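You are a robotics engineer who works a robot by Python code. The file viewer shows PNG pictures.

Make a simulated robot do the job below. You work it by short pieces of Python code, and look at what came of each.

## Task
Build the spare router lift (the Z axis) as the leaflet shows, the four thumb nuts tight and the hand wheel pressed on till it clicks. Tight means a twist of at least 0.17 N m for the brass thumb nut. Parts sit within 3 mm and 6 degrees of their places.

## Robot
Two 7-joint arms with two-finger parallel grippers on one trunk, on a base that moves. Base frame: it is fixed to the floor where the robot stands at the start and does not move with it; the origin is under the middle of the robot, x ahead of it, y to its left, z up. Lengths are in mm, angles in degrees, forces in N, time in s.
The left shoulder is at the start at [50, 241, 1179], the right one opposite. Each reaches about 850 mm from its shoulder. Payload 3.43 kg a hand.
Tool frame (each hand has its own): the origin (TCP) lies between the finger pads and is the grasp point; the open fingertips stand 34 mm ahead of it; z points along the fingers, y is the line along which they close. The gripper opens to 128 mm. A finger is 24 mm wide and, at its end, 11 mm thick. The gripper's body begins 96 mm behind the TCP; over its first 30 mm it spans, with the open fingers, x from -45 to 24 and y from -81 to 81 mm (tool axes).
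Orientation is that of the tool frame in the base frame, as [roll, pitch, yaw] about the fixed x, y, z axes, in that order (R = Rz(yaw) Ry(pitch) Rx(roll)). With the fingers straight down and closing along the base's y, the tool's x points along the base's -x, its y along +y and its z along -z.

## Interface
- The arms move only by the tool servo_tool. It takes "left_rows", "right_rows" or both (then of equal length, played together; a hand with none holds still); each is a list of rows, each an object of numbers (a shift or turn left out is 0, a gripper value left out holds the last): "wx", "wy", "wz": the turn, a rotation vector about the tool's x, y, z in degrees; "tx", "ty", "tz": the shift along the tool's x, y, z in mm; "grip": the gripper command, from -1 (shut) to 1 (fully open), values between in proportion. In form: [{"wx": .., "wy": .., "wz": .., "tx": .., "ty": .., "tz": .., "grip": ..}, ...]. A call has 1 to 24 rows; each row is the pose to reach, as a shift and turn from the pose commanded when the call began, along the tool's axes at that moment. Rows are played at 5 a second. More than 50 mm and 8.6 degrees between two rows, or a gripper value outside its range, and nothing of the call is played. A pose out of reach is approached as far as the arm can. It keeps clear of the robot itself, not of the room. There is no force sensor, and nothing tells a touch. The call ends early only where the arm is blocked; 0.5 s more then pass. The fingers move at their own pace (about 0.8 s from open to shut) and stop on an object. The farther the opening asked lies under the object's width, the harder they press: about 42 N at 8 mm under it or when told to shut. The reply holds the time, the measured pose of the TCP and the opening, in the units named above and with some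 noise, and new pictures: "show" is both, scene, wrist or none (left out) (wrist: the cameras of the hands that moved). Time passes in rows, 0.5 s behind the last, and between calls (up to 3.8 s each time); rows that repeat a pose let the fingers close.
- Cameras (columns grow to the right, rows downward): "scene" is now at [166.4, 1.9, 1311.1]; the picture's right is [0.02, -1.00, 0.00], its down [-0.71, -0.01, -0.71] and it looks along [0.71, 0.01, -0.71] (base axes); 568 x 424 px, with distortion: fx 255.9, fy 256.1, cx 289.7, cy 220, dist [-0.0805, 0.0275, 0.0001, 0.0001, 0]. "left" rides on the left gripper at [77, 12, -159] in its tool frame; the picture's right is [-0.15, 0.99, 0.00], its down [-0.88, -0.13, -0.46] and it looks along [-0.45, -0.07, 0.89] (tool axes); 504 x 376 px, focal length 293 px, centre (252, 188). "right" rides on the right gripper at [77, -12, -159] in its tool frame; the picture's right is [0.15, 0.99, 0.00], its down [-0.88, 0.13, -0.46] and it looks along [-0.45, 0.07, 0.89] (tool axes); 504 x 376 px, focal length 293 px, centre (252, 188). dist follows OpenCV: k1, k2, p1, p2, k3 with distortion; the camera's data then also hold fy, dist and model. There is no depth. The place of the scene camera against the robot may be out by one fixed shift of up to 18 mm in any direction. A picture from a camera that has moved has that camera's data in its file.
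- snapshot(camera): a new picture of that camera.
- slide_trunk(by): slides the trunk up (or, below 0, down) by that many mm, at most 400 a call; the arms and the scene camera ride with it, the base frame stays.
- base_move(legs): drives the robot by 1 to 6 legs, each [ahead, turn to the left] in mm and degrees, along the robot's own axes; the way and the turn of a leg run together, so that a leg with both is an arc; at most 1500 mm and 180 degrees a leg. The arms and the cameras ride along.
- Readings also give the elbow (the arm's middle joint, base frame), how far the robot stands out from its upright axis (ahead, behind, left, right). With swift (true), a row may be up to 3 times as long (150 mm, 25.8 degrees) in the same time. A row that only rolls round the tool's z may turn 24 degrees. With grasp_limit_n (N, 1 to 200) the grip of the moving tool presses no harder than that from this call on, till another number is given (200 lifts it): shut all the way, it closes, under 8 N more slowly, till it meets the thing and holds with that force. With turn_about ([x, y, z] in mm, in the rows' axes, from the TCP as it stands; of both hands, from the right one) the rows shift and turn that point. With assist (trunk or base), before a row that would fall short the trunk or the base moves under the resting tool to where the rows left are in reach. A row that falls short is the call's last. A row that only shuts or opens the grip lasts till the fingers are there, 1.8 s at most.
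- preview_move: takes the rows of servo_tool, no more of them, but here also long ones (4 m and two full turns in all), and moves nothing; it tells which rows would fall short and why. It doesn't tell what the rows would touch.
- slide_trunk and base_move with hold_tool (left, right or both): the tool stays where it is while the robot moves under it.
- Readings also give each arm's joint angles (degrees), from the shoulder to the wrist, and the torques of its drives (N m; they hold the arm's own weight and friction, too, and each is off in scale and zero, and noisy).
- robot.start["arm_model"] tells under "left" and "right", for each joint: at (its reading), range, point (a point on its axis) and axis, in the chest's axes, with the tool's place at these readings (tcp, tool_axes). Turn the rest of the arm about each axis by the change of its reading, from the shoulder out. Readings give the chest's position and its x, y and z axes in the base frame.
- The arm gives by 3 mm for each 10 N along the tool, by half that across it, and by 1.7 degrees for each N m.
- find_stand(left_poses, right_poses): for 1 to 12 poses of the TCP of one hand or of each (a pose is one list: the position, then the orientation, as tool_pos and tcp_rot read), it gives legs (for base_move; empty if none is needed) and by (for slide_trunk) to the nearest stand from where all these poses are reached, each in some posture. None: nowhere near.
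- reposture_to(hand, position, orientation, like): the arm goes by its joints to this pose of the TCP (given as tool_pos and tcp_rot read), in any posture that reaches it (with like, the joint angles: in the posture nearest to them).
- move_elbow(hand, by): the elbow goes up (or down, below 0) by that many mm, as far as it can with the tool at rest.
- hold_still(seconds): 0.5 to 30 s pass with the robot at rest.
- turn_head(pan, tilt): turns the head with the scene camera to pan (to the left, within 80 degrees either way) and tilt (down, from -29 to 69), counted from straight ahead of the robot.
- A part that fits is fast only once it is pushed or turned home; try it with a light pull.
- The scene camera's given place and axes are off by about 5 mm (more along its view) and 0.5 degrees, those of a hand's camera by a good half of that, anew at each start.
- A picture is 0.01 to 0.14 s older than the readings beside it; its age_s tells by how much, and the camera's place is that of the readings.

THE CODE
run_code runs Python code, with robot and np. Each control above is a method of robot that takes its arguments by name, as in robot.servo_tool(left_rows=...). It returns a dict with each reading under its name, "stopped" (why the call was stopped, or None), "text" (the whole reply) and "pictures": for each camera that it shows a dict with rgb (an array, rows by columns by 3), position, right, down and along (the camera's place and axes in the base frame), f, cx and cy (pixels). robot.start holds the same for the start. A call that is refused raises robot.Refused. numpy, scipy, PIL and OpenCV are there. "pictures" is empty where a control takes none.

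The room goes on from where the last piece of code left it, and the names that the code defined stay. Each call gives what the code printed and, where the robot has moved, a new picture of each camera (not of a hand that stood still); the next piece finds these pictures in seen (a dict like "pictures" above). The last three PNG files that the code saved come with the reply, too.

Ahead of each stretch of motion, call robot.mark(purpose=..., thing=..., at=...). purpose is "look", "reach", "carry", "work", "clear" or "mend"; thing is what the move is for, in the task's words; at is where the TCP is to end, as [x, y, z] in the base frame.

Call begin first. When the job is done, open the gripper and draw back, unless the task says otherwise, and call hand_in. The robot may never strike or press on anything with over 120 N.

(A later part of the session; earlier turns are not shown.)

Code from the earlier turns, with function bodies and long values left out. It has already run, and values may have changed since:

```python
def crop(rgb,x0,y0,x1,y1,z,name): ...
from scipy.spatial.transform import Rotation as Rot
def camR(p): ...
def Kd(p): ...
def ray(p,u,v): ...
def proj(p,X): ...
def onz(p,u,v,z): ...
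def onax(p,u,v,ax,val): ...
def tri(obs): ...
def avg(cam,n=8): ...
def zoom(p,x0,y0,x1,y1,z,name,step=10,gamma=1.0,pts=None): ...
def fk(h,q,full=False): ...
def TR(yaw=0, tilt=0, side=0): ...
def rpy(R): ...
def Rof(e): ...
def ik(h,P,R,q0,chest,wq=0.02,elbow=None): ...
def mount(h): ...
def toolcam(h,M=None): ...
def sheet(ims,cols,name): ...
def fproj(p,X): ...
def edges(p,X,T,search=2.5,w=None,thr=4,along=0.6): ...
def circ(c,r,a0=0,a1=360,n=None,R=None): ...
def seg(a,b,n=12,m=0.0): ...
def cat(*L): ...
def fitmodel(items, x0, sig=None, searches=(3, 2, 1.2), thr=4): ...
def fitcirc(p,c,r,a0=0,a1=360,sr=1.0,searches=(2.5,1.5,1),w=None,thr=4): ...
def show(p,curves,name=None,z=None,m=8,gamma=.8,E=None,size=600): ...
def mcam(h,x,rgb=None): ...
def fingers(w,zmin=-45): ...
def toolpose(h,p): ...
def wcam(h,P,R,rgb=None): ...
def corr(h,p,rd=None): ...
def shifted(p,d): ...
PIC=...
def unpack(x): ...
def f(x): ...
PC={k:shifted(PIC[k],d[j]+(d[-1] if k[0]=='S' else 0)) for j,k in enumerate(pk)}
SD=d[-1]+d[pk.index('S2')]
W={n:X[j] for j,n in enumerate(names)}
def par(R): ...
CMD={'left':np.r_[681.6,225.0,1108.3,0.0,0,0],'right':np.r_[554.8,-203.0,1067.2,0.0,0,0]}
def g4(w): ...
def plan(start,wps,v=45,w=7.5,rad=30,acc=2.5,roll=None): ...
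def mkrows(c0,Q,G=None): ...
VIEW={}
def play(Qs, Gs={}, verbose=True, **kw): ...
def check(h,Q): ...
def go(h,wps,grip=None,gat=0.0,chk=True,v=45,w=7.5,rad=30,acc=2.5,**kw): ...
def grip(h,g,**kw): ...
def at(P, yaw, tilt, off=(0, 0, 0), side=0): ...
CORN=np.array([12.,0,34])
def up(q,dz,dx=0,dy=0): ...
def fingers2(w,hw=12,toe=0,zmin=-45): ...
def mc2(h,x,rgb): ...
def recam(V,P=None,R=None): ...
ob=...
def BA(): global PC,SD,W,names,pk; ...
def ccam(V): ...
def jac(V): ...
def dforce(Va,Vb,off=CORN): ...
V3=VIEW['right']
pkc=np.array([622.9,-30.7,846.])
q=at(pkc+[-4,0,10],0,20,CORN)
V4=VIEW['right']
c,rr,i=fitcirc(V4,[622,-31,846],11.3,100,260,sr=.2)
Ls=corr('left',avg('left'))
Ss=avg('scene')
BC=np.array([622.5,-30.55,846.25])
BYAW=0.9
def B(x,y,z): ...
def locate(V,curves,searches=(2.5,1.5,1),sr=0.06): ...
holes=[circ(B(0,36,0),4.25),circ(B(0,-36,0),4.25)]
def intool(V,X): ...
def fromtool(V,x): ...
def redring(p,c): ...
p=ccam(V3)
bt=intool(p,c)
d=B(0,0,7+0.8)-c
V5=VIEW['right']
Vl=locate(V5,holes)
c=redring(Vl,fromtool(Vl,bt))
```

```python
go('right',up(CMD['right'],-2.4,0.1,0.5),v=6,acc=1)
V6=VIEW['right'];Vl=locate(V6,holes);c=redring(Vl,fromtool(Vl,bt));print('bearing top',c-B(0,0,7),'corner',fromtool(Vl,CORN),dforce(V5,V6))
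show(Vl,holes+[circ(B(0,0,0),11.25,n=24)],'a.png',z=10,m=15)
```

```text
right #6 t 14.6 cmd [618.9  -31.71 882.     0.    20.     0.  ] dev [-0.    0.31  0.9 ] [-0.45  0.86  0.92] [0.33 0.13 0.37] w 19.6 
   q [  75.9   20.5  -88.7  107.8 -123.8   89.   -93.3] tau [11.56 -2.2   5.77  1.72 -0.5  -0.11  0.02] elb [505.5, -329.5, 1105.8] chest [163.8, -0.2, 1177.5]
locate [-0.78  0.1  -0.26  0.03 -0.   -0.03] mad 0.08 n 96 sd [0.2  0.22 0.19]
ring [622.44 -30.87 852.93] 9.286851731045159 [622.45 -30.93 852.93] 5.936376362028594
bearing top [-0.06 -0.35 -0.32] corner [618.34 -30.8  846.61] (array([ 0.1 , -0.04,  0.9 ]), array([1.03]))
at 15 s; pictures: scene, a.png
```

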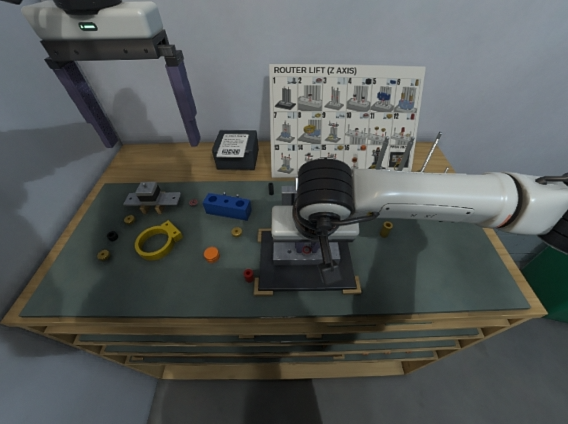

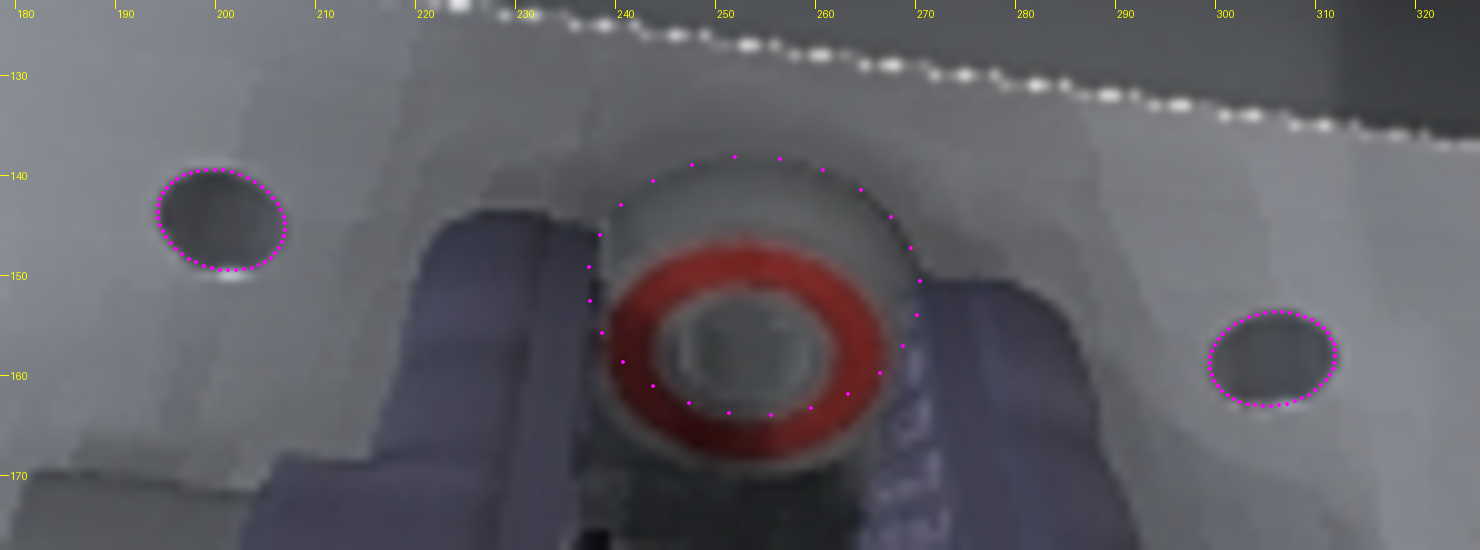

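```python
q=up(CMD['right'],0,0,0.5)
robot.mark(purpose='clear',thing='first bearing',at=list(q[:3]))
play({'right':np.array([q,q,q])},{'right':[None,g4(28),None]})
V7=VIEW['right'];Vl=locate(V7,holes)
show(Vl,holes+[circ(B(0,0,0),11.25,n=24)],'a.png',z=10,m=15)
```

```text
right #7 t 16.6 cmd [618.9  -31.21 882.     0.    20.     0.  ] dev [-0.1   0.11  0.9 ] [-0.28  0.31  0.75] [-0.25  0.24  0.35] w 27.5 
   q [  75.9   20.3  -88.7  107.7 -123.8   89.3  -92.8] tau [11.95 -1.18  6.05  1.67 -0.46 -0.1  -0.01] elb [500.5, -330.0, 1105.1] chest [163.8, -0.1, 1177.5]
locate [-0.96  0.23 -0.17 -0.01 -0.01  0.01] mad 0.11 n 96 sd [0.2  0.22 0.19]
at 17 s; pictures: scene, right, a.png
```

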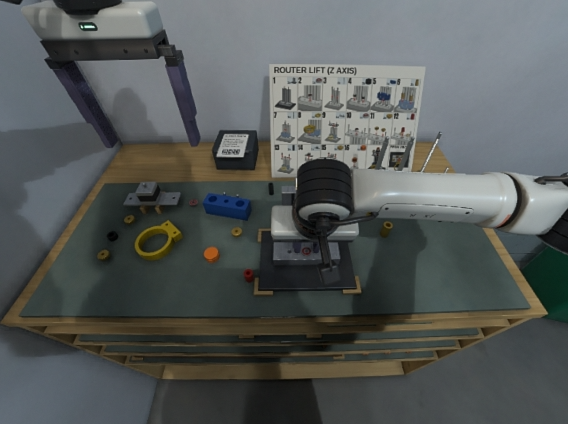

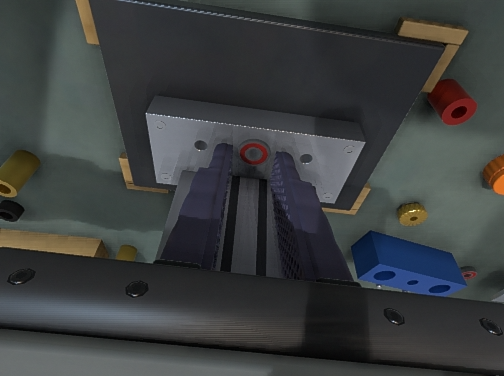

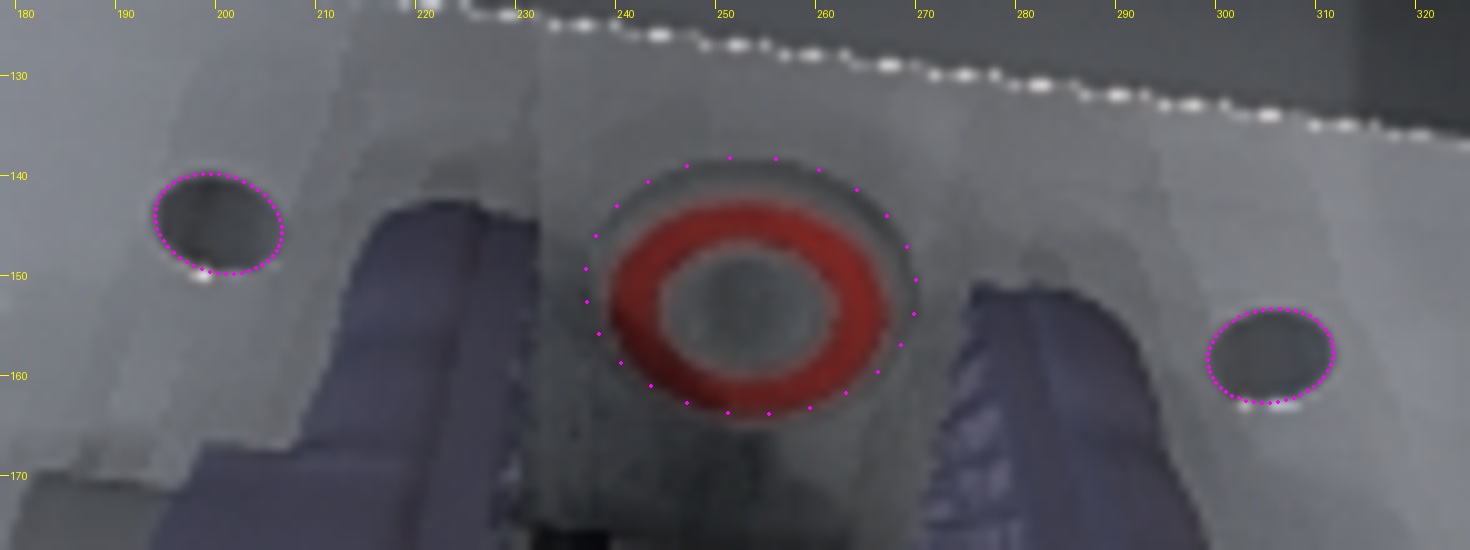

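```python
def zfit(p,xy,z0,rs,searches=(2,1,.8),a=(0,360)):
    items=[(p,(lambda x,r=r:circ([xy[0],xy[1],x[0]],r,*a)),w) for r,w in rs]
    x,i=fitmodel(items,[z0],[5],searches);return x[0],i['mad']
print('bearing top',zfit(Vl,BC,848.5,[(9.25,[1,-.5,-.5]),(5.93,[-1,.5,.5])]))
p=PC['L2'];c,rr,i=fitcirc(p,W['pk']-[0,0,5],4.5);print(c,rr);uv=fproj(p,c)[0];print('floor',onax(p,*uv,1,W['pk'][1]))
```

```text
bearing top (np.float64(848.3305808244944), 0.11)
[622.68 -30.63 841.2 ] 4.4624769853525255
floor [622.68 -30.53 841.37]
at 17 s; pictures: none, as the robot has not moved
```

```python
print('rack',tri([(PC['R2'],237.3,253.5),(PC['S2'],360,197.3),(PC['S0'],355,186.5)]))
print('rack top',tri([(PC['R2'],236.3,266.3),(PC['S2'],362,189),(PC['S0'],355.7,178)]))
Sn=shifted(avg('scene'),SD)
sheet([zoom(PC['L2'],0,190,90,290,7,None),zoom(Sn,355,120,450,200,7,None,gamma=.7)],2,'a.png')
for n,b_,t_ in [('rod1',(365,174.7),(374.8,133)),('rod2',(383.5,175),(396.3,133)),('screw',(402,176),(418.5,128.7))]:
    b=onz(PC['S0'],*b_,842);t=onax(PC['S0'],*t_,0,b[0]);print(n,b,t)
b=onz(PC['S2'],372,184,842);print(b,onax(PC['S2'],386.3,137,0,b[0]))
```

```text
rack (array([ 813.5 , -188.35,  815.12]), [array([0.1, 0.7]), array([0.1, 0.4]), array([0., 0.])])
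rack top (array([ 817.71, -187.59,  843.38]), [array([0.6, 1. ]), array([-0.2,  0. ]), array([0.5, 0.5])])
rod1 [ 840.96 -219.97  842.  ] [ 840.96 -218.24  984.18]
rod2 [ 841.78 -279.91  842.  ] [ 841.78 -279.38  985.85]
screw [ 838.94 -339.43  842.  ] [ 838.94 -336.73 1002.24]
[ 839.12 -219.94  842.  ] [ 839.12 -217.39  986.68]
at 17 s; pictures: a.png
```

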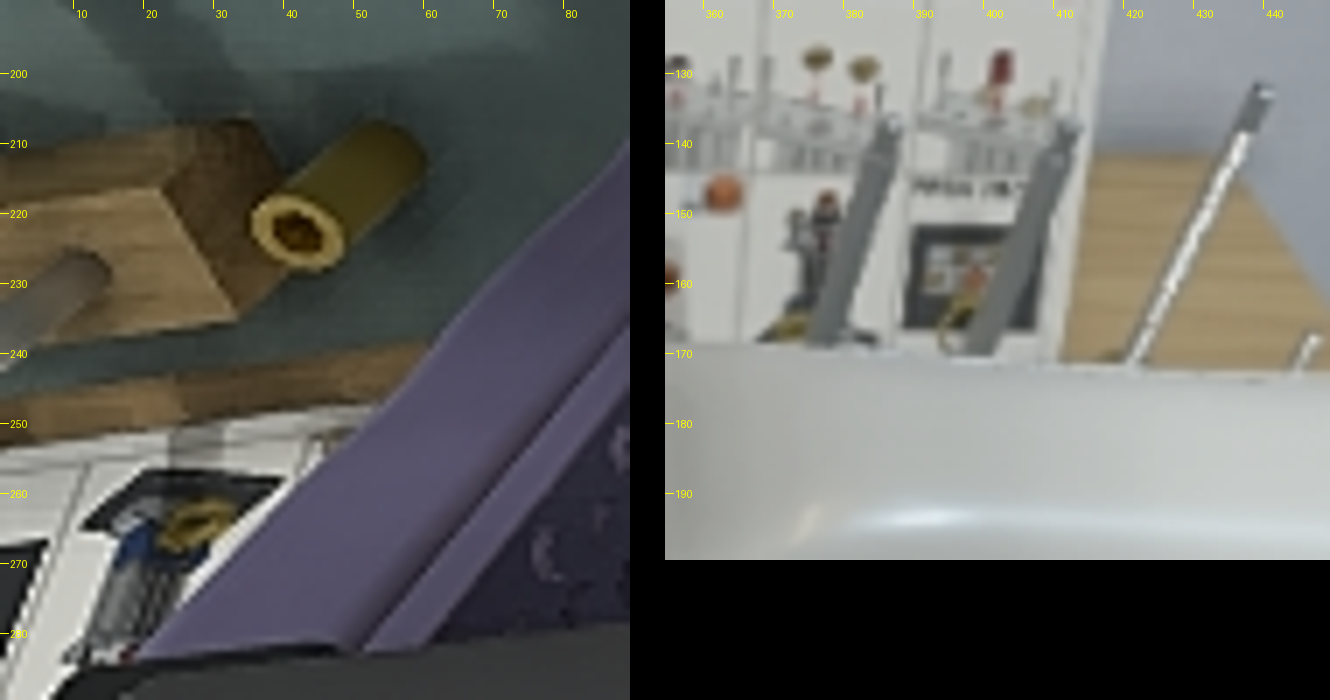

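```python
GP=np.array([0,0,20.])
qg=at([840,-219,972],0,20,GP)
q=up(qg,28,-14)
robot.mark(purpose='reach',thing='first guide rod',at=list(qg[:3]))
c=CMD['right']
go('right',[up(c,50,-20),[605,-140,1010,0,20,0],up(q,10,-80),q],grip=g4(32),gat=.3,rad=70)
V8=VIEW['right']
zoom(np.rot90(V8['rgb'],2).copy(),0,90,504,376,3,'a.png',0)
zoom(V8,200,30,330,200,6,'b.png',10)
```

```text
right #8 t 19.5 cmd [ 819.16 -219.   1018.79    0.     20.      0.  ] dev [ 1.14  0.8  -0.79] [-0.01  0.23 -0.53] [-0.17 -0.16  0.29] w 31.6 
   q [  89.4   29.8  -76.4   67.2 -107.2   85.9 -144.1] tau [15.35 -0.21  5.74  0.89 -0.44 -0.39  0.06] elb [493.2, -380.3, 1184.6] chest [163.8, -0.1, 1177.5]
at 19 s; pictures: scene, right, a.png, b.png
```

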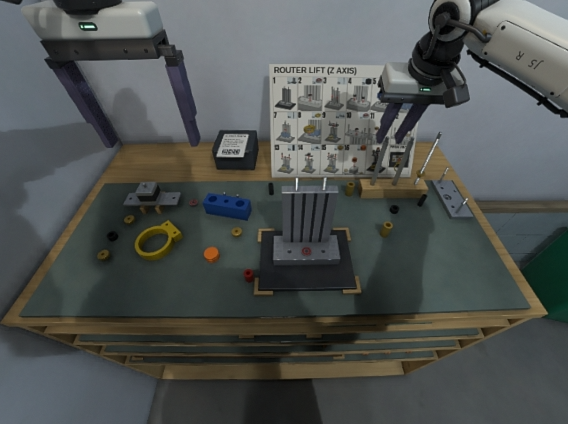

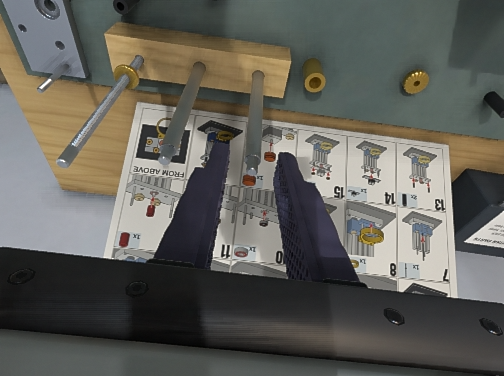

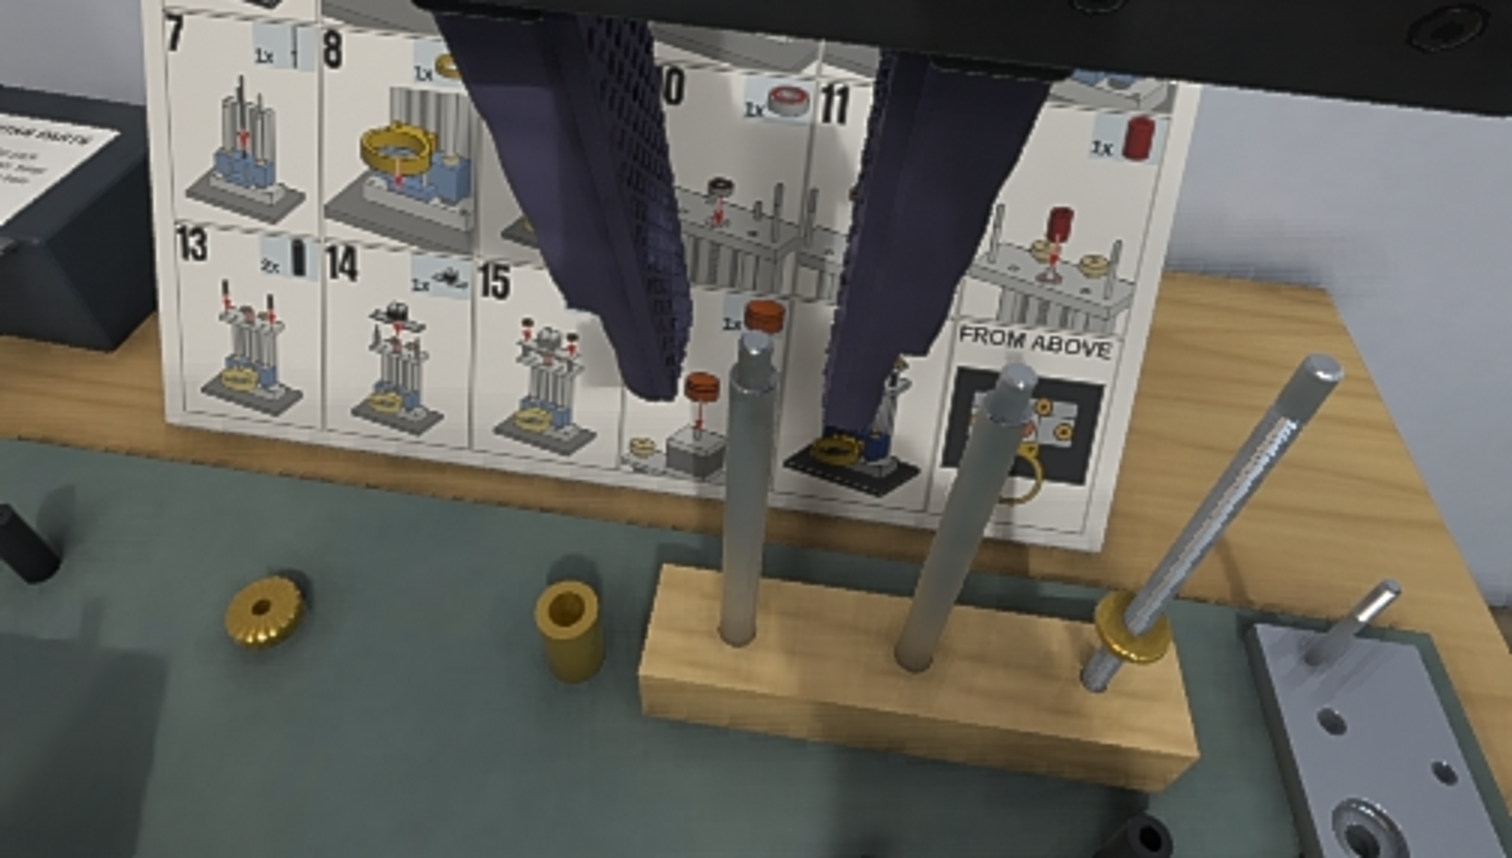

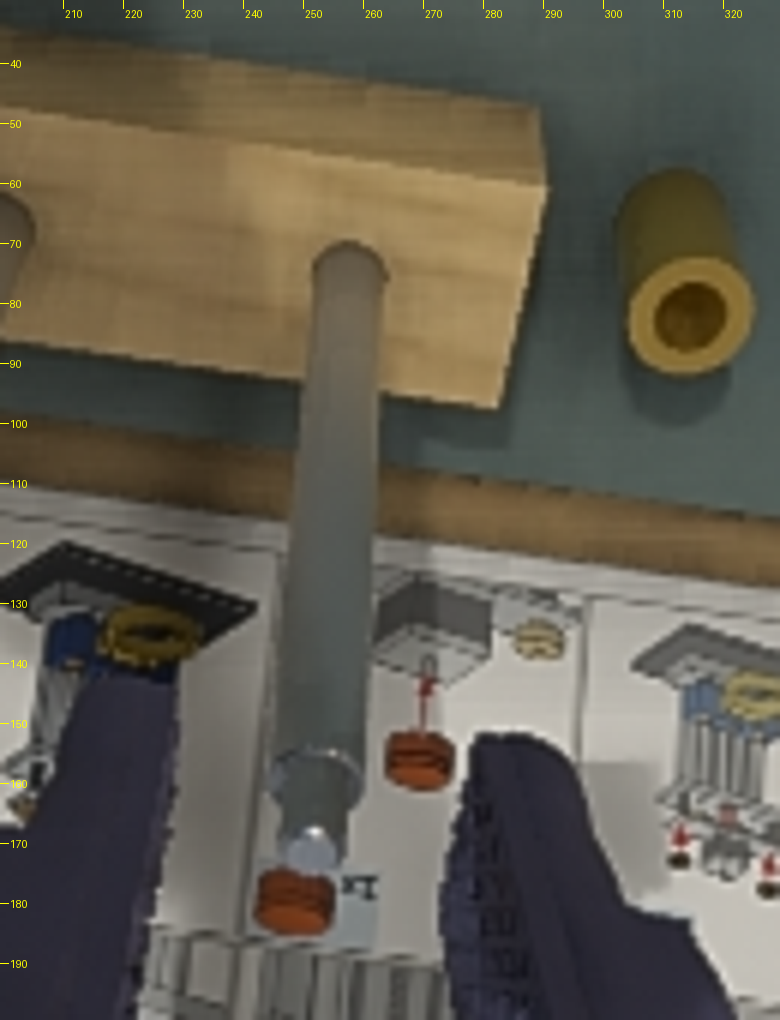

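```python
def sil(p,A,Bq,r,n=14,sides=(1,-1)):
    A=np.array(A,float);Bq=np.array(Bq,float);a=(Bq-A)/np.linalg.norm(Bq-A)
    d=p['position']-A;d=d-a*(d@a);D=np.linalg.norm(d);d/=D;e=np.cross(a,d)
    cs=r/D;sn=np.sqrt(1-cs*cs)
    return cat(*[seg(A+r*(cs*d+s*sn*e),Bq+r*(cs*d+s*sn*e),n) for s in sides])
S8=shifted(avg('scene'),SD)
Vc=V8
def lerp(x,z): return np.array([x[0]+(x[2]-x[0])*(z-843.4)/140,x[1]+(x[3]-x[1])*(z-843.4)/140,z])
b=onz(Vc,257.7,75,843.4);t=onax(Vc,251.3,171,0,b[0]);s_=onax(Vc,252,160,0,b[0]);print(b,t,s_)
items=[(Vc,lambda x:sil(Vc,lerp(x,850),lerp(x,x[5]-5),x[4],25)),(Vc,lambda x:circ(lerp(x,843.4),x[4],110,250)),(Vc,lambda x:circ(lerp(x,x[5]),x[4],100,260))]
x,i=fitmodel(items,[b[0],b[1],b[0],t[1],6,s_[2]],[5,5,1.5,5,1,5],(2,1.2,1),thr=2.5);print(x,i['mad'],i['sd'])
ims=[show(Vc,[it[1](x) for it in items]+[circ(lerp(x,t[2]),4)],z=7)]
print(tri([(Vc,251.3,171),(S8,386.3,137)]),tri([(Vc,163.8,161),(S8,411.8,137.5)]),tri([(Vc,62.3,163.5),(S8,439.5,132)]))
ims.append(zoom(S8,355,110,450,200,8,None,gamma=.7,pts=fproj(S8,np.array([lerp(x,z) for z in (843.4,900,x[5],t[2])]))))
sheet(ims,2,'a.png')
```

```text
[ 836.04 -217.73  843.4 ] [ 836.04 -217.88  988.34] [ 836.04 -217.89  976.78]
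[ 836.34 -217.65  835.51 -218.02    6.05  977.69] 0.18 [0.12 0.07 1.32 0.14 0.05 1.51]
(array([ 838.92, -217.5 ,  985.57]), [array([0.1, 0.3]), array([0. , 0.1])]) (array([ 841.78, -279.17,  984.08]), [array([0.1, 0.1]), array([0., 0.])]) (array([ 839.11, -337.9 , 1001.73]), [array([1.3, 0.3]), array([0.3, 0. ])])
at 19 s; pictures: a.png
```

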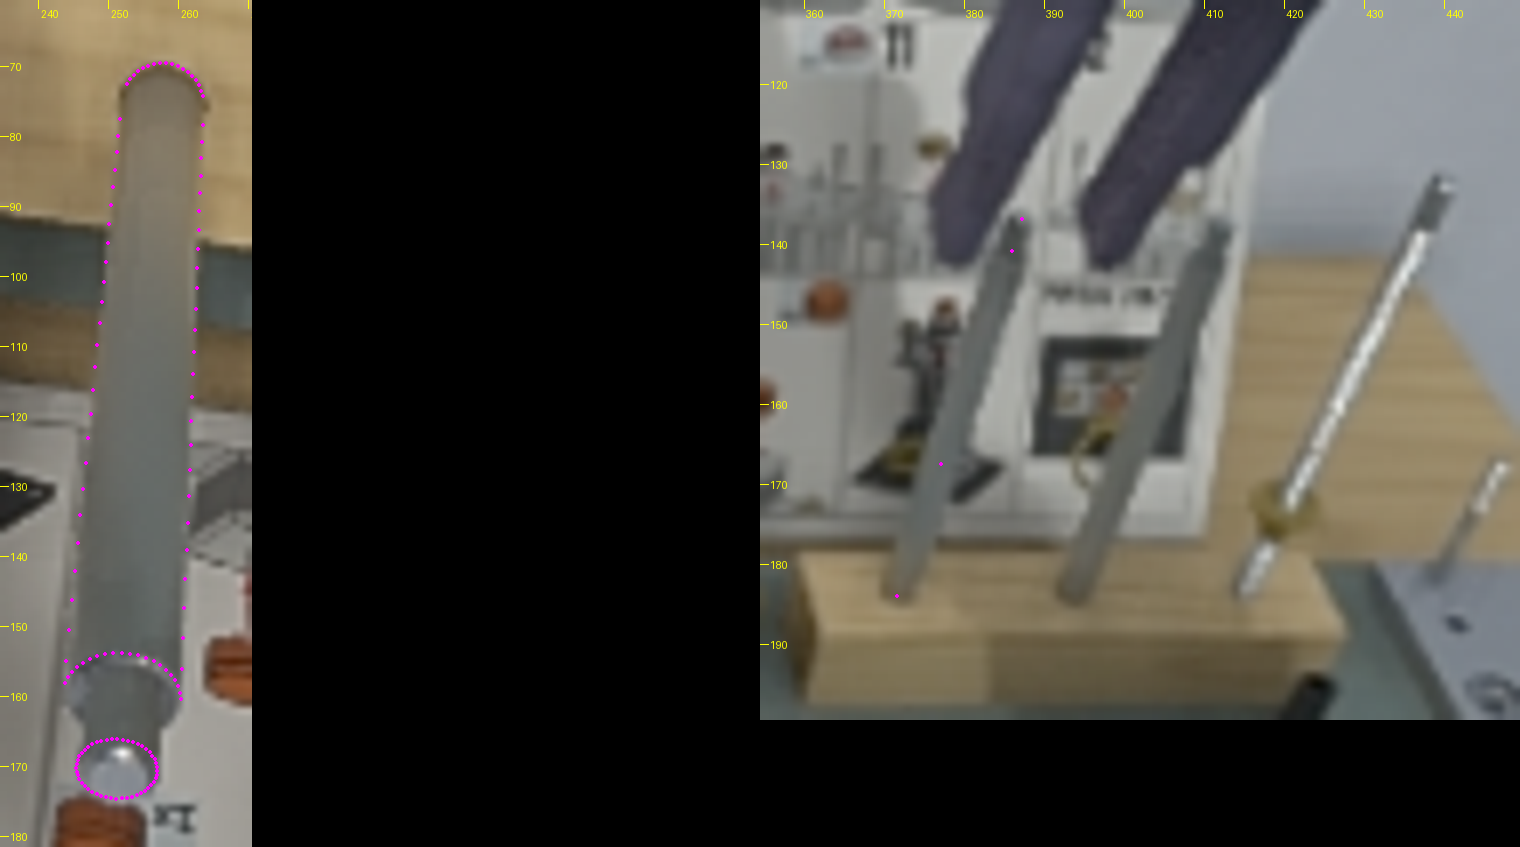

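```python
dv=V8['P']-V8['cmd'][:3];print(dv)
qg=at(np.array([837,-217.8,960])-dv*[0,1,0],0,20,GP)
Q=plan(CMD['right'],[qg],v=20,acc=1.5)
play({'right':np.vstack([Q,Q[-1:],Q[-1:]])},{'right':[None]*len(Q)+[None,-1]},grasp_limit_n=200)
V9=VIEW['right']
zoom(V9,200,30,330,220,6,'b.png',10)
```

```text
[ 0.57  0.52 -0.66]
right #9 t 21.2 cmd [ 830.16 -218.32  978.79    0.     20.      0.  ] dev [-0.06  1.42 -1.39] [-0.89 -0.3  -1.71] [-0.19 -0.12  0.23] w 10.9 
   q [  86.    28.5  -77.8   64.5 -108.9   81.4 -144.8] tau [16.17 -1.34  5.64  0.94 -0.28 -0.32 -0.03] elb [495.1, -372.0, 1161.3] chest [163.9, -0.2, 1177.5]
at 21 s; pictures: scene, right, b.png
```

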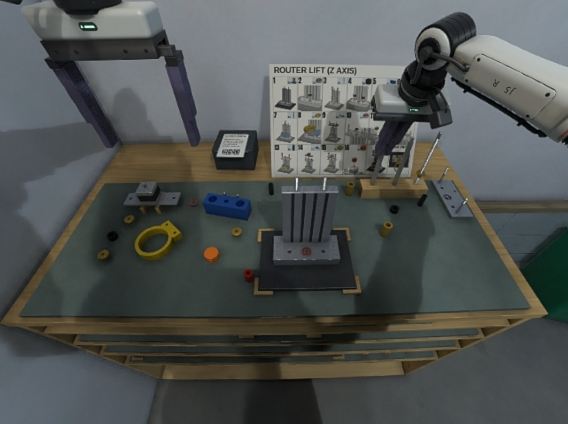

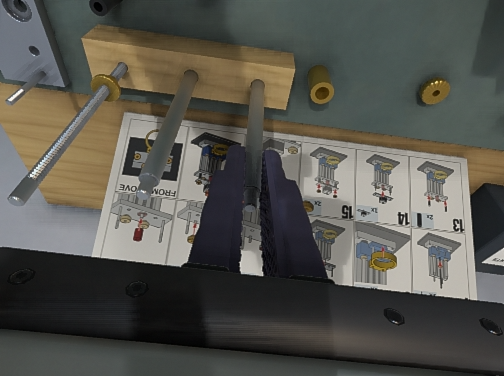

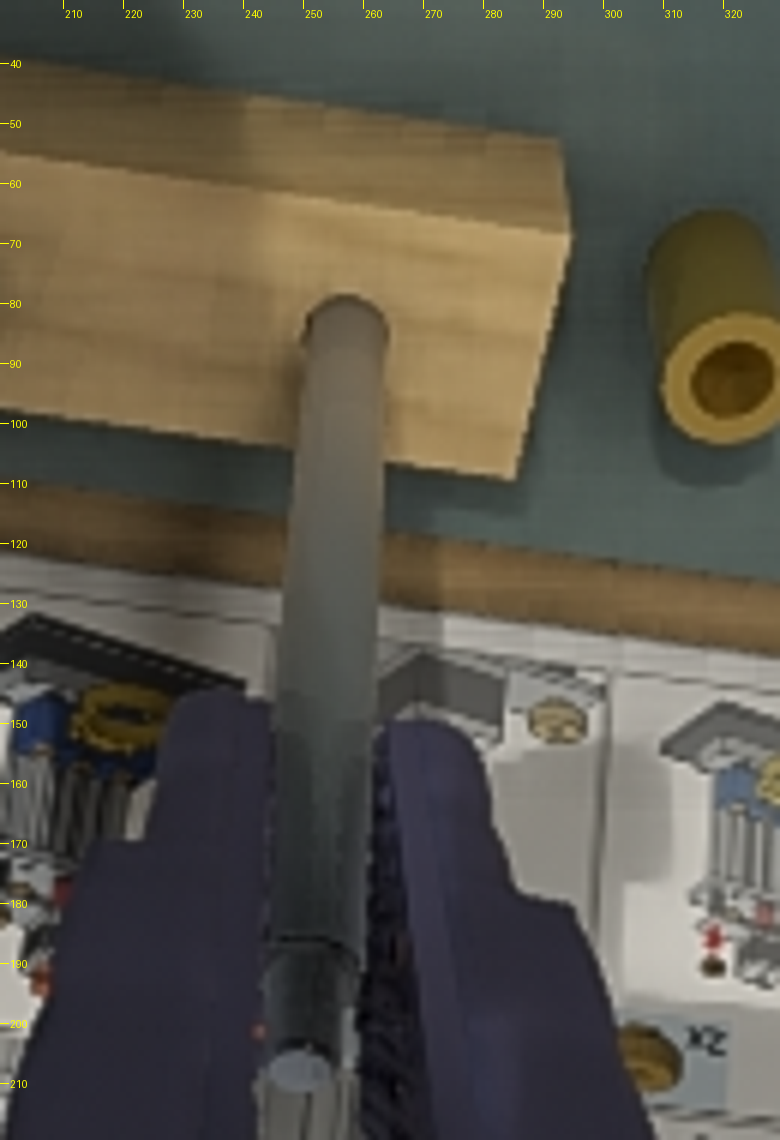

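```python
hl=B(0,36,0);hr=B(0,-36,0)
q=at(hl+[0,-1,14+146],0,20,GP)
robot.mark(purpose='carry',thing='first guide rod into the left hole',at=list(up(q,-26)[:3]))
c=CMD['right']
go('right',[up(c,68),[590,-170,1047,0,20,0],up(q,14,-28,-10),q],rad=[25,70,30],acc=3)
V10=VIEW['right']
Ls=corr('left',avg('left'));Ls=wcam('left',PC['L2']['P'],PC['L2']['R'],Ls['rgb'])
sheet([zoom(V10,200,30,330,130,6,None,10),zoom(Ls,0,40,130,140,6,None)],2,'a.png')
```

```text
right #10 t 24.5 cmd [ 615.09    4.45 1025.04    0.     20.      0.  ] dev [-0.99 -0.55  0.96] [-3.61 -0.05 -0.68] [-0.18 -0.18  0.18] w 10.9 
   q [  96.8   13.6  -84.3  103.7 -101.7   95.2  -91.1] tau [12.9  -0.08  7.09 -0.45 -0.66 -0.12  0.03] elb [515.6, -296.8, 1214.7] chest [163.9, -0.2, 1177.5]
at 25 s; pictures: scene, right, a.png
```

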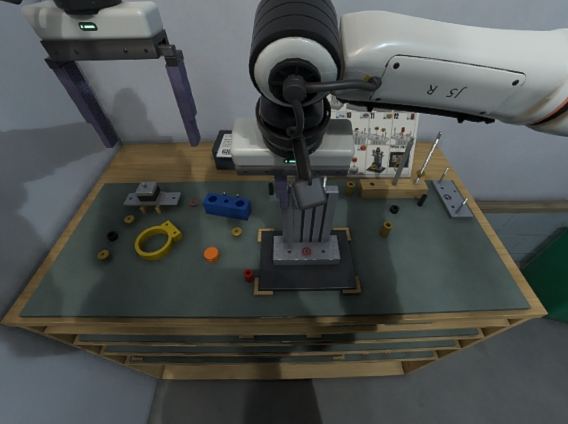

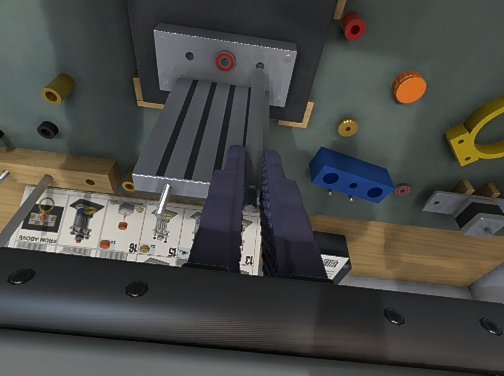

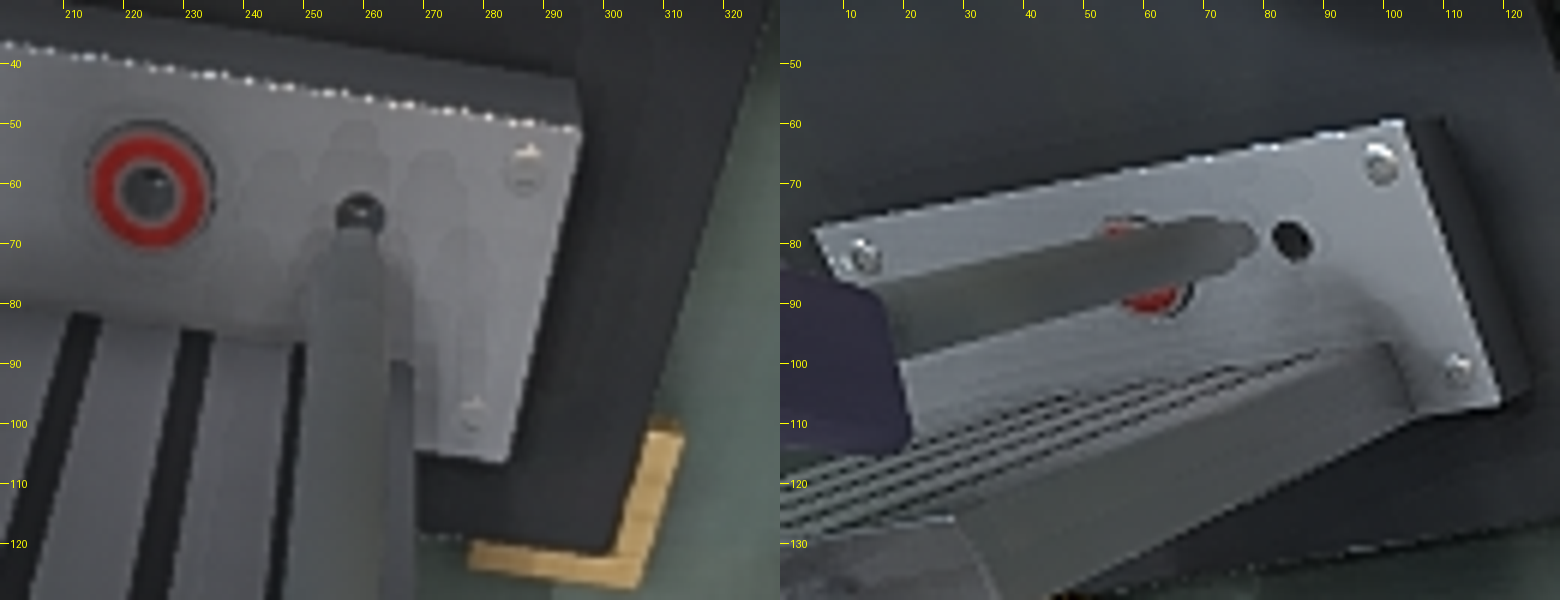

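```python
ringc=[circ(B(0,0,2.05),9.25),circ(B(0,0,2.05),5.93)]
Vl=locate(V10,[holes[1],circ(hl,4.25,60,300)]+ringc)
LL=locate(PC['L2'],holes+[circ(B(0,0,0),11.25)],sr=.02);LL=dict(LL,rgb=Ls['rgb'])
Ll=locate(LL,[holes[0]],sr=.005)
def rodfit(views,x0,zb,r=6):
    ax=lambda x,z:np.array([x[0]+x[2]*(z-846)/150,x[1]+x[3]*(z-846)/150,z])
    items=[(p,(lambda x,p=p,z0=z0,z1=z1:sil(p,ax(x,z0),ax(x,z1),x[4],30))) for p,z0,z1 in views]
    x,i=fitmodel(items,list(x0)+[r],[5,5,3,3,.3],(2.5,1.5,1),thr=1.5)
    print('axis at block',x[:2],'lean/150',x[2:4],'r',x[4],i['mad'],i['n'],i['sd'])
    return x,ax,items
x,ax,items=rodfit([(Vl,876,985),(Ll,876,950)],[hl[0]-1.5,hl[1],0,0],0);print(x[:2]-hl[:2])
print('tip',onax(Vl,259.2,67,0,x[0]-4),onax(Ll,79,79,1,x[1]+4))
sheet([show(it[0],[it[1](x),circ(ax(x,860),4,n=16),holes[0]],z=7) for it in items],2,'a.png')
```

```text
locate [ 0.13  0.36  1.02 -0.01 -0.01  0.  ] mad 0.07 n 174 sd [0.35 0.34 0.4 ]
locate [-0.09  1.22  2.02  0.   -0.   -0.  ] mad 0.13 n 144 sd [0.18 0.43 0.68]
locate [-0.07  0.23  0.42 -0.   -0.   -0.  ] mad 0.07 n 48 sd [0.11 0.92 1.68]
axis at block [619.12   4.1 ] lean/150 [0.04 0.59] r 5.972050890147529 0.2 118 [0.15 0.13 0.3  0.19 0.03]
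[-2.81 -1.35]
tip [615.12   4.55 864.07] [619.29   8.1  864.35]
at 25 s; pictures: a.png
```

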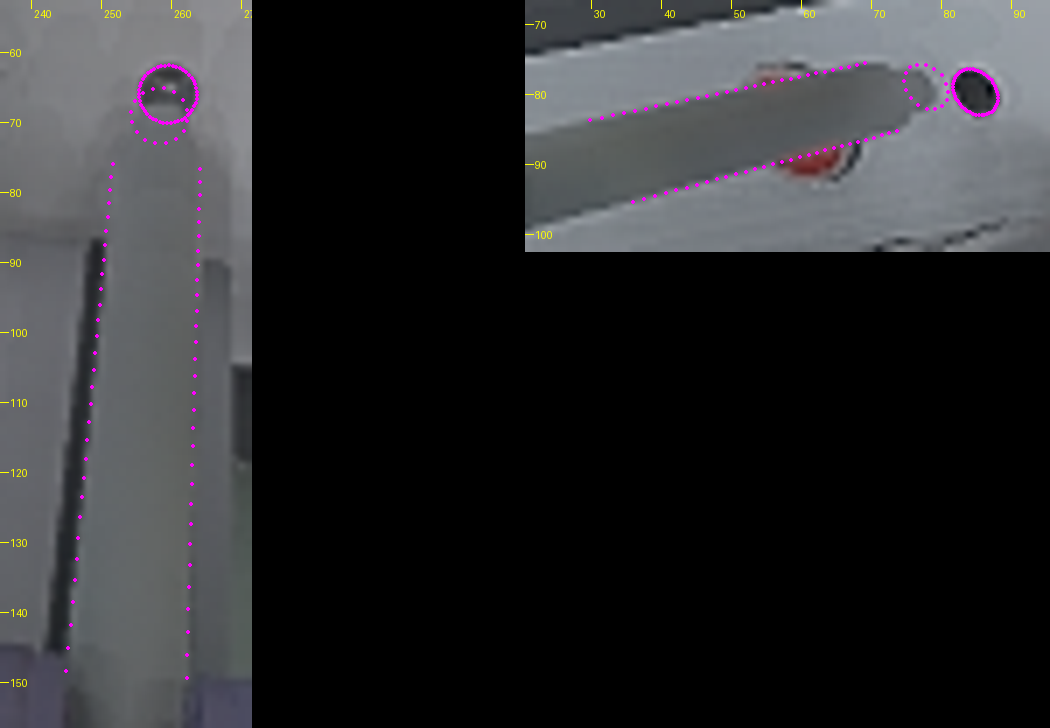

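```python
def leftpic(base=None):
    b=LL if base is None else base
    return dict(b,rgb=avg('left',6)['rgb'])
go('right',up(CMD['right'],-15,2.8,1.3),v=10,acc=1.5)
V11=VIEW['right']
Vl=locate(V11,[holes[1]]+ringc)
Ll=leftpic()
blk=lambda:[seg(B(-21,-68,0),B(-21,68,0),40)]
xb,ib=fitmodel([(LL,lambda x:seg(B(x[0],-65,0),B(x[0],65,0),60))],[-20.5]);print(xb,ib['mad'])
xb2,ib=fitmodel([(Ll,lambda x:seg(B(x[0],-65,0),B(x[0],65,0),60))],[-20.5]);print(xb2,ib['mad'])
x,ax,items=rodfit([(Vl,862,970),(Ll,862,935)],[hl[0],hl[1],0,0.5],0);print(x[:2]-hl[:2])
sheet([show(it[0],[it[1](x),circ(ax(x,849),4,n=16),circ(hl,4.25,n=12)],z=7) for it in items],2,'a.png')
```

```text
right #11 t 25.7 cmd [ 617.89    5.75 1010.04    0.     20.      0.  ] dev [-1.39  0.55  2.16] [-2.34  0.56  0.1 ] [-0.19 -0.16  0.19] w 10.9 
   q [  95.5   13.3  -85.7  103.1 -103.4   93.8  -91.1] tau [12.59 -0.07  6.81 -0.29 -0.65 -0.17 -0.04] elb [517.4, -295.8, 1208.3] chest [163.9, -0.2, 1177.5]
locate [-0.06  0.69  1.47 -0.02  0.    0.03] mad 0.07 n 139 sd [0.37 0.32 0.53]
[-19.95] 0.12
[-19.93] 0.12
axis at block [622.75   7.09] lean/150 [-0.05  0.03] r 5.976711517795031 0.18 120 [0.12 0.12 0.31 0.21 0.03]
[0.82 1.64]
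at 26 s; pictures: scene, right, a.png
```

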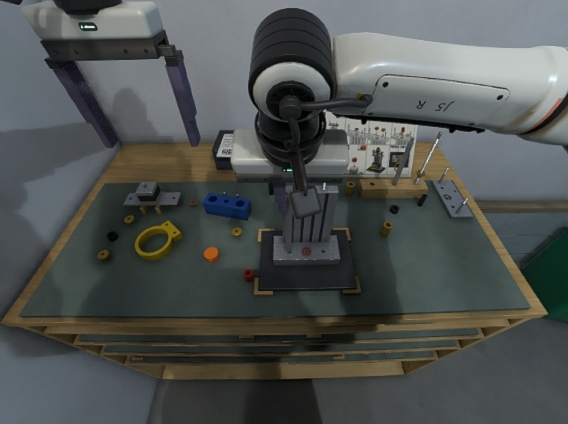

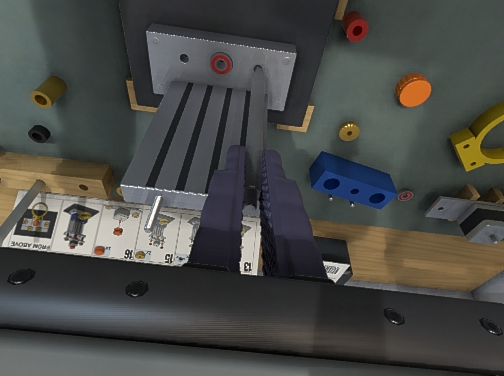

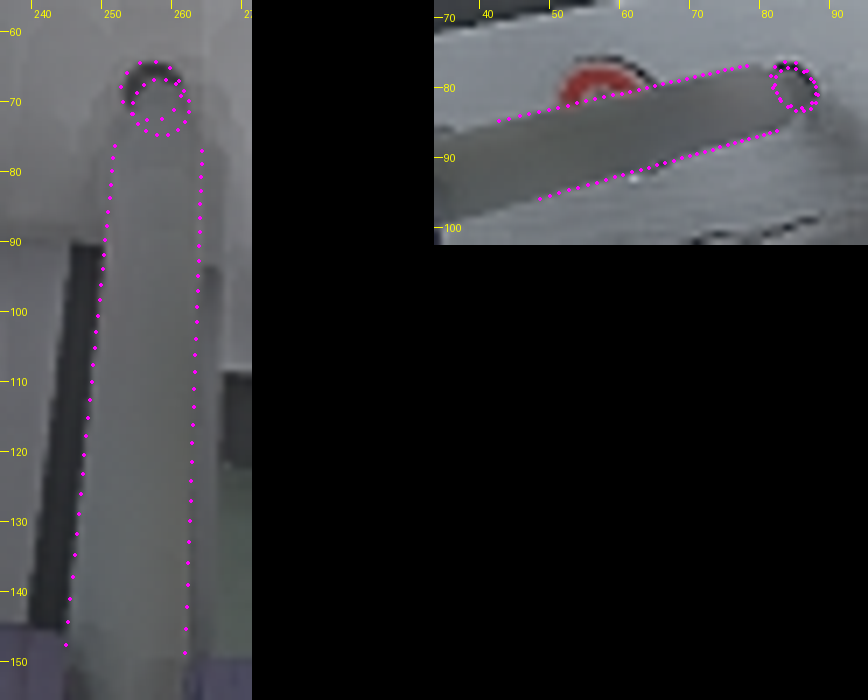

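```python
V7l=locate(V7,holes);V4l=locate(V4,holes)
def blockedges(x,z=0): return cat(seg(B(x[0],-66,z),B(x[0],66,z),40),seg(B(-17,x[1],z),B(38,x[1],z),20),seg(B(-17,x[2],z),B(38,x[2],z),20))
for p in (V7l,V4l,Vl):
    xb,ib=fitmodel([(p,blockedges)],[-20,70,-70]);print(xb,ib['mad'])
    xc,ib=fitmodel([(p,lambda x:cat(seg(B(x[0],x[1],3),B(x[0],x[1],40),20),seg(B(x[0],-48,0),B(x[0],-36,0),8)))],[23.5,-49]);print('col',xc,ib['mad'])
BLK=blockedges([-20,70,-70])
for VV,z0,z1,zl in ((V10,876,985,950),(V11,862,970,935)):
    Vl=locate(VV,[holes[1],BLK]+ringc)
    x,ax,items=rodfit([(Vl,z0,z1),(Ls if False else (dict(LL,rgb=Ls['rgb']) if VV is V10 else Ll),z0,zl)],[619,4,0,.5] if VV is V10 else [622.7,6.5,0,0.5],0);print(x[:2]-hl[:2],Vl['P']-VV['cmd'][:3])
```

```text
locate [-0.96  0.23 -0.17 -0.01 -0.01  0.01] mad 0.11 n 96 sd [0.2  0.22 0.19]
locate [ 0.44 -0.5   0.5  -0.   -0.01  0.01] mad 0.11 n 96 sd [0.21 0.22 0.21]
[-20.08  70.09 -69.97] 0.11
col [ 25.07 -49.84] 0.11
[-20.11  70.1  -70.01] 0.08
col [ 24.8  -49.82] 0.11
[-20.34  70.63 -70.27] 0.12
col [ 24.36 -49.6 ] 0.18
locate [ 0.5   0.39  0.45 -0.04  0.01  0.02] mad 0.1 n 223 sd [0.31 0.33 0.26]
axis at block [619.13   3.98] lean/150 [0.11 0.67] r 5.959083737005619 0.19 118 [0.15 0.13 0.3  0.19 0.03]
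[-2.81 -1.46] [-1.83  0.05  0.57]
locate [ 0.89  0.63 -0.24 -0.05  0.02 -0.  ] mad 0.14 n 220 sd [0.29 0.31 0.24]
axis at block [622.78   6.78] lean/150 [-0.03  0.07] r 5.963644279308654 0.17 119 [0.12 0.12 0.31 0.2  0.03]
[0.84 1.34] [-1.02  1.09  0.84]
at 26 s; pictures: none, as the robot has not moved
```

```python
c=up(CMD['right'],0,-0.85,-1.3)
play({'right':np.array([up(c,-.5),up(c,-1.5),up(c,-3),up(c,-5),up(c,-7.5)])})
V12=VIEW['right'];print(dforce(V11,V12,GP))
Vl=locate(V12,[holes[1],BLK]+ringc);print(Vl['P']-V12['cmd'][:3]);Ll=leftpic()
x,ax,items=rodfit([(Vl,856,962),(Ll,856,928)],[hl[0],hl[1],0,0.5],0);print(x[:2]-hl[:2])
sheet([show(it[0],[it[1](x),circ(hl,4.25,n=12)],z=7) for it in items],2,'a.png')
```

```text
right #12 t 27.1 cmd [ 617.04    4.45 1002.54    0.     20.      0.  ] dev [ 0.16 -1.15 -0.34] [-1.01  0.29 -1.02] [-0.23 -0.14  0.2 ] w 10.9 
   q [  94.8   13.7  -86.3  103.8 -104.2   93.3  -90.7] tau [12.55 -1.03  6.52 -0.59 -0.72 -0.09 -0.11] elb [521.8, -295.3, 1208.3] chest [163.9, -0.2, 1177.5]
(array([-0.4 ,  0.16,  0.5 ]), array([0.04]))
locate [-0.33  1.13  1.63 -0.05  0.02  0.01] mad 0.11 n 224 sd [0.29 0.3  0.23]
[-0.79  0.61  0.9 ]
axis at block [622.23   5.22] lean/150 [-0.12 -0.26] r 6.000527960445288 0.16 115 [0.11 0.1  0.32 0.2  0.03]
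[ 0.3  -0.22]
at 27 s; pictures: scene, right, a.png
```

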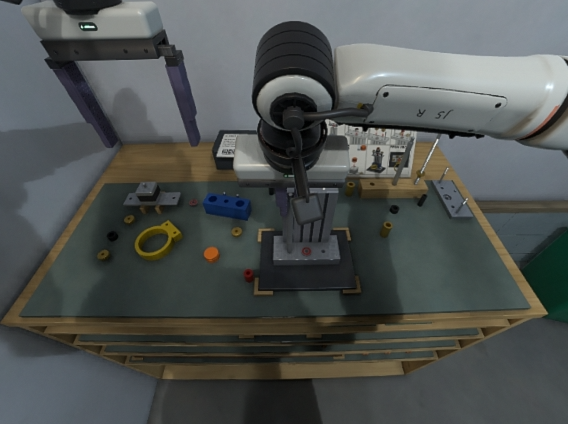

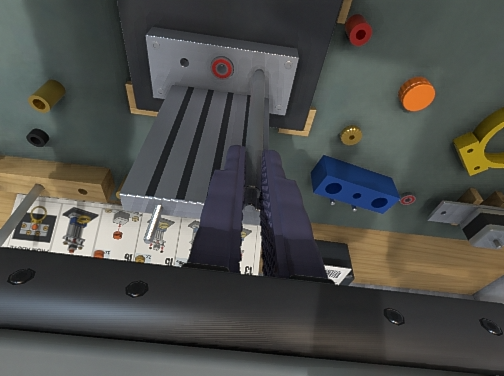

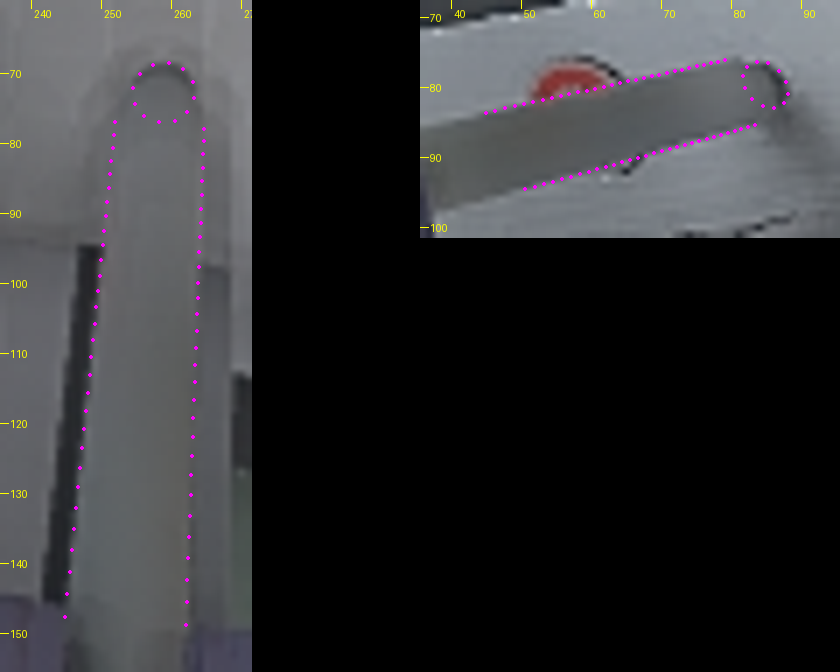

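```python
go('right',up(CMD['right'],-9),v=5,acc=1)
V13=VIEW['right'];print(dforce(V12,V13,GP))
Vl=locate(V13,[holes[1],BLK]+ringc);print(Vl['P']-V13['cmd'][:3]);Ll=leftpic()
sheet([show(p,[circ(hl,6,n=12),holes[1]],z=8) for p in (Vl,Ll)],2,'a.png')
```

```text
right #13 t 27.9 cmd [617.04   4.45 993.54   0.    20.     0.  ] dev [-0.64  0.55  2.56] [-3.2   0.85  1.9 ] [-0.27 -0.11  0.27] w 10.9 
   q [  94.1   13.7  -87.   104.1 -105.1   92.7  -90.4] tau [11.09 -1.05  5.14 -0.66 -0.3  -0.16 -0.01] elb [519.8, -292.9, 1200.7] chest [163.5, -0.2, 1177.6]
(array([ 0.14, -0.24,  4.12]), array([4.24]))
locate [ 0.8  -0.04  0.35 -0.07  0.01  0.03] mad 0.12 n 223 sd [0.28 0.29 0.23]
[-1.15  0.58  2.55]
at 28 s; pictures: scene, right, a.png
```

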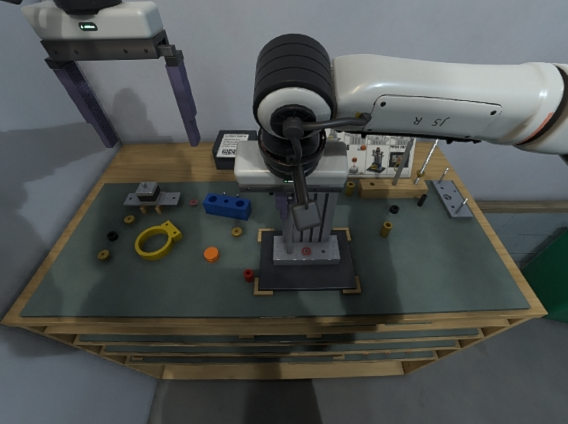

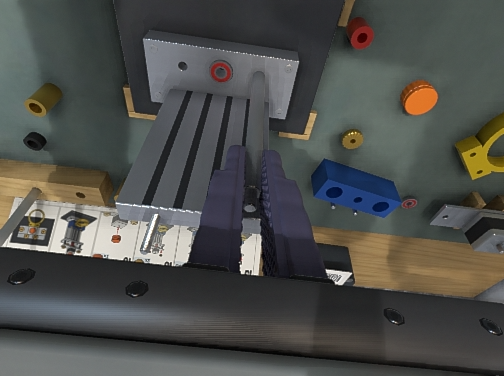

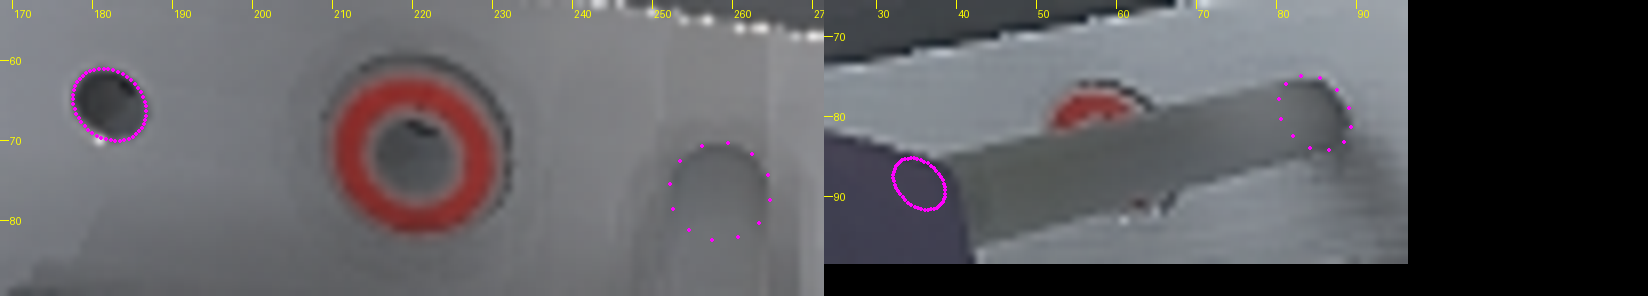

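```python
def rackfit(V,b0,ztop,r):
    items=[(V,lambda x:sil(V,lerp(x,850),lerp(x,ztop),r,25)),(V,lambda x:circ(lerp(x,843.4),r,110,250))]
    x,i=fitmodel(items,[b0[0],b0[1],b0[0],b0[1]],[5,5,1.5,5],(2,1.2,1),thr=2.5);print(x,i['mad']);return x
x2=rackfit(V8,onz(V8,199.3,68,843.4),970,6)
rackfit(V9,onz(V9,191,76,843.4),970,6)
robot.mark(purpose='clear',thing='first guide rod',at=list(up(CMD['right'],55,-15)[:3]))
grip('right',g4(30),verbose=False)
qg=at([x2[2]+.5,x2[3]-.5,960.5],0,20,GP)
robot.mark(purpose='reach',thing='second guide rod',at=list(qg[:3]))
c=CMD['right']
Q=plan(c,[up(c,80,-15),[700,-170,1080,0,20,0],up(qg,55,-18),qg],rad=[35,80,40],acc=3)
assert check('right',Q)
play({'right':Q})
V14=VIEW['right']
x=rackfit(V14,[x2[0],x2[1]],950,6);print(intool(V14,lerp(x,960)))
zoom(V14,200,30,330,220,4,'b.png',10)
```

```text
[ 837.26 -278.    837.79 -278.  ] 0.14
[ 836.97 -278.1   836.51 -277.93] 0.16
right #15 t 32.0 cmd [ 831.45 -278.5   979.29    0.     20.      0.  ] dev [ 1.05 -0.7   2.11] [-0.49  0.35  1.53] [-0.22 -0.2   0.18] w 30.0 
   q [  88.7   34.9  -82.5   63.4 -103.3   78.1 -151.2] tau [15.23 -0.46  5.54  0.97 -0.35 -0.46  0.02] elb [479.8, -403.3, 1174.6] chest [163.8, -0.2, 1177.5]
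[ 837.41 -278.03  836.14 -277.79] 0.2
[ 2.8   0.8  21.43]
at 32 s; pictures: scene, right, b.png
```

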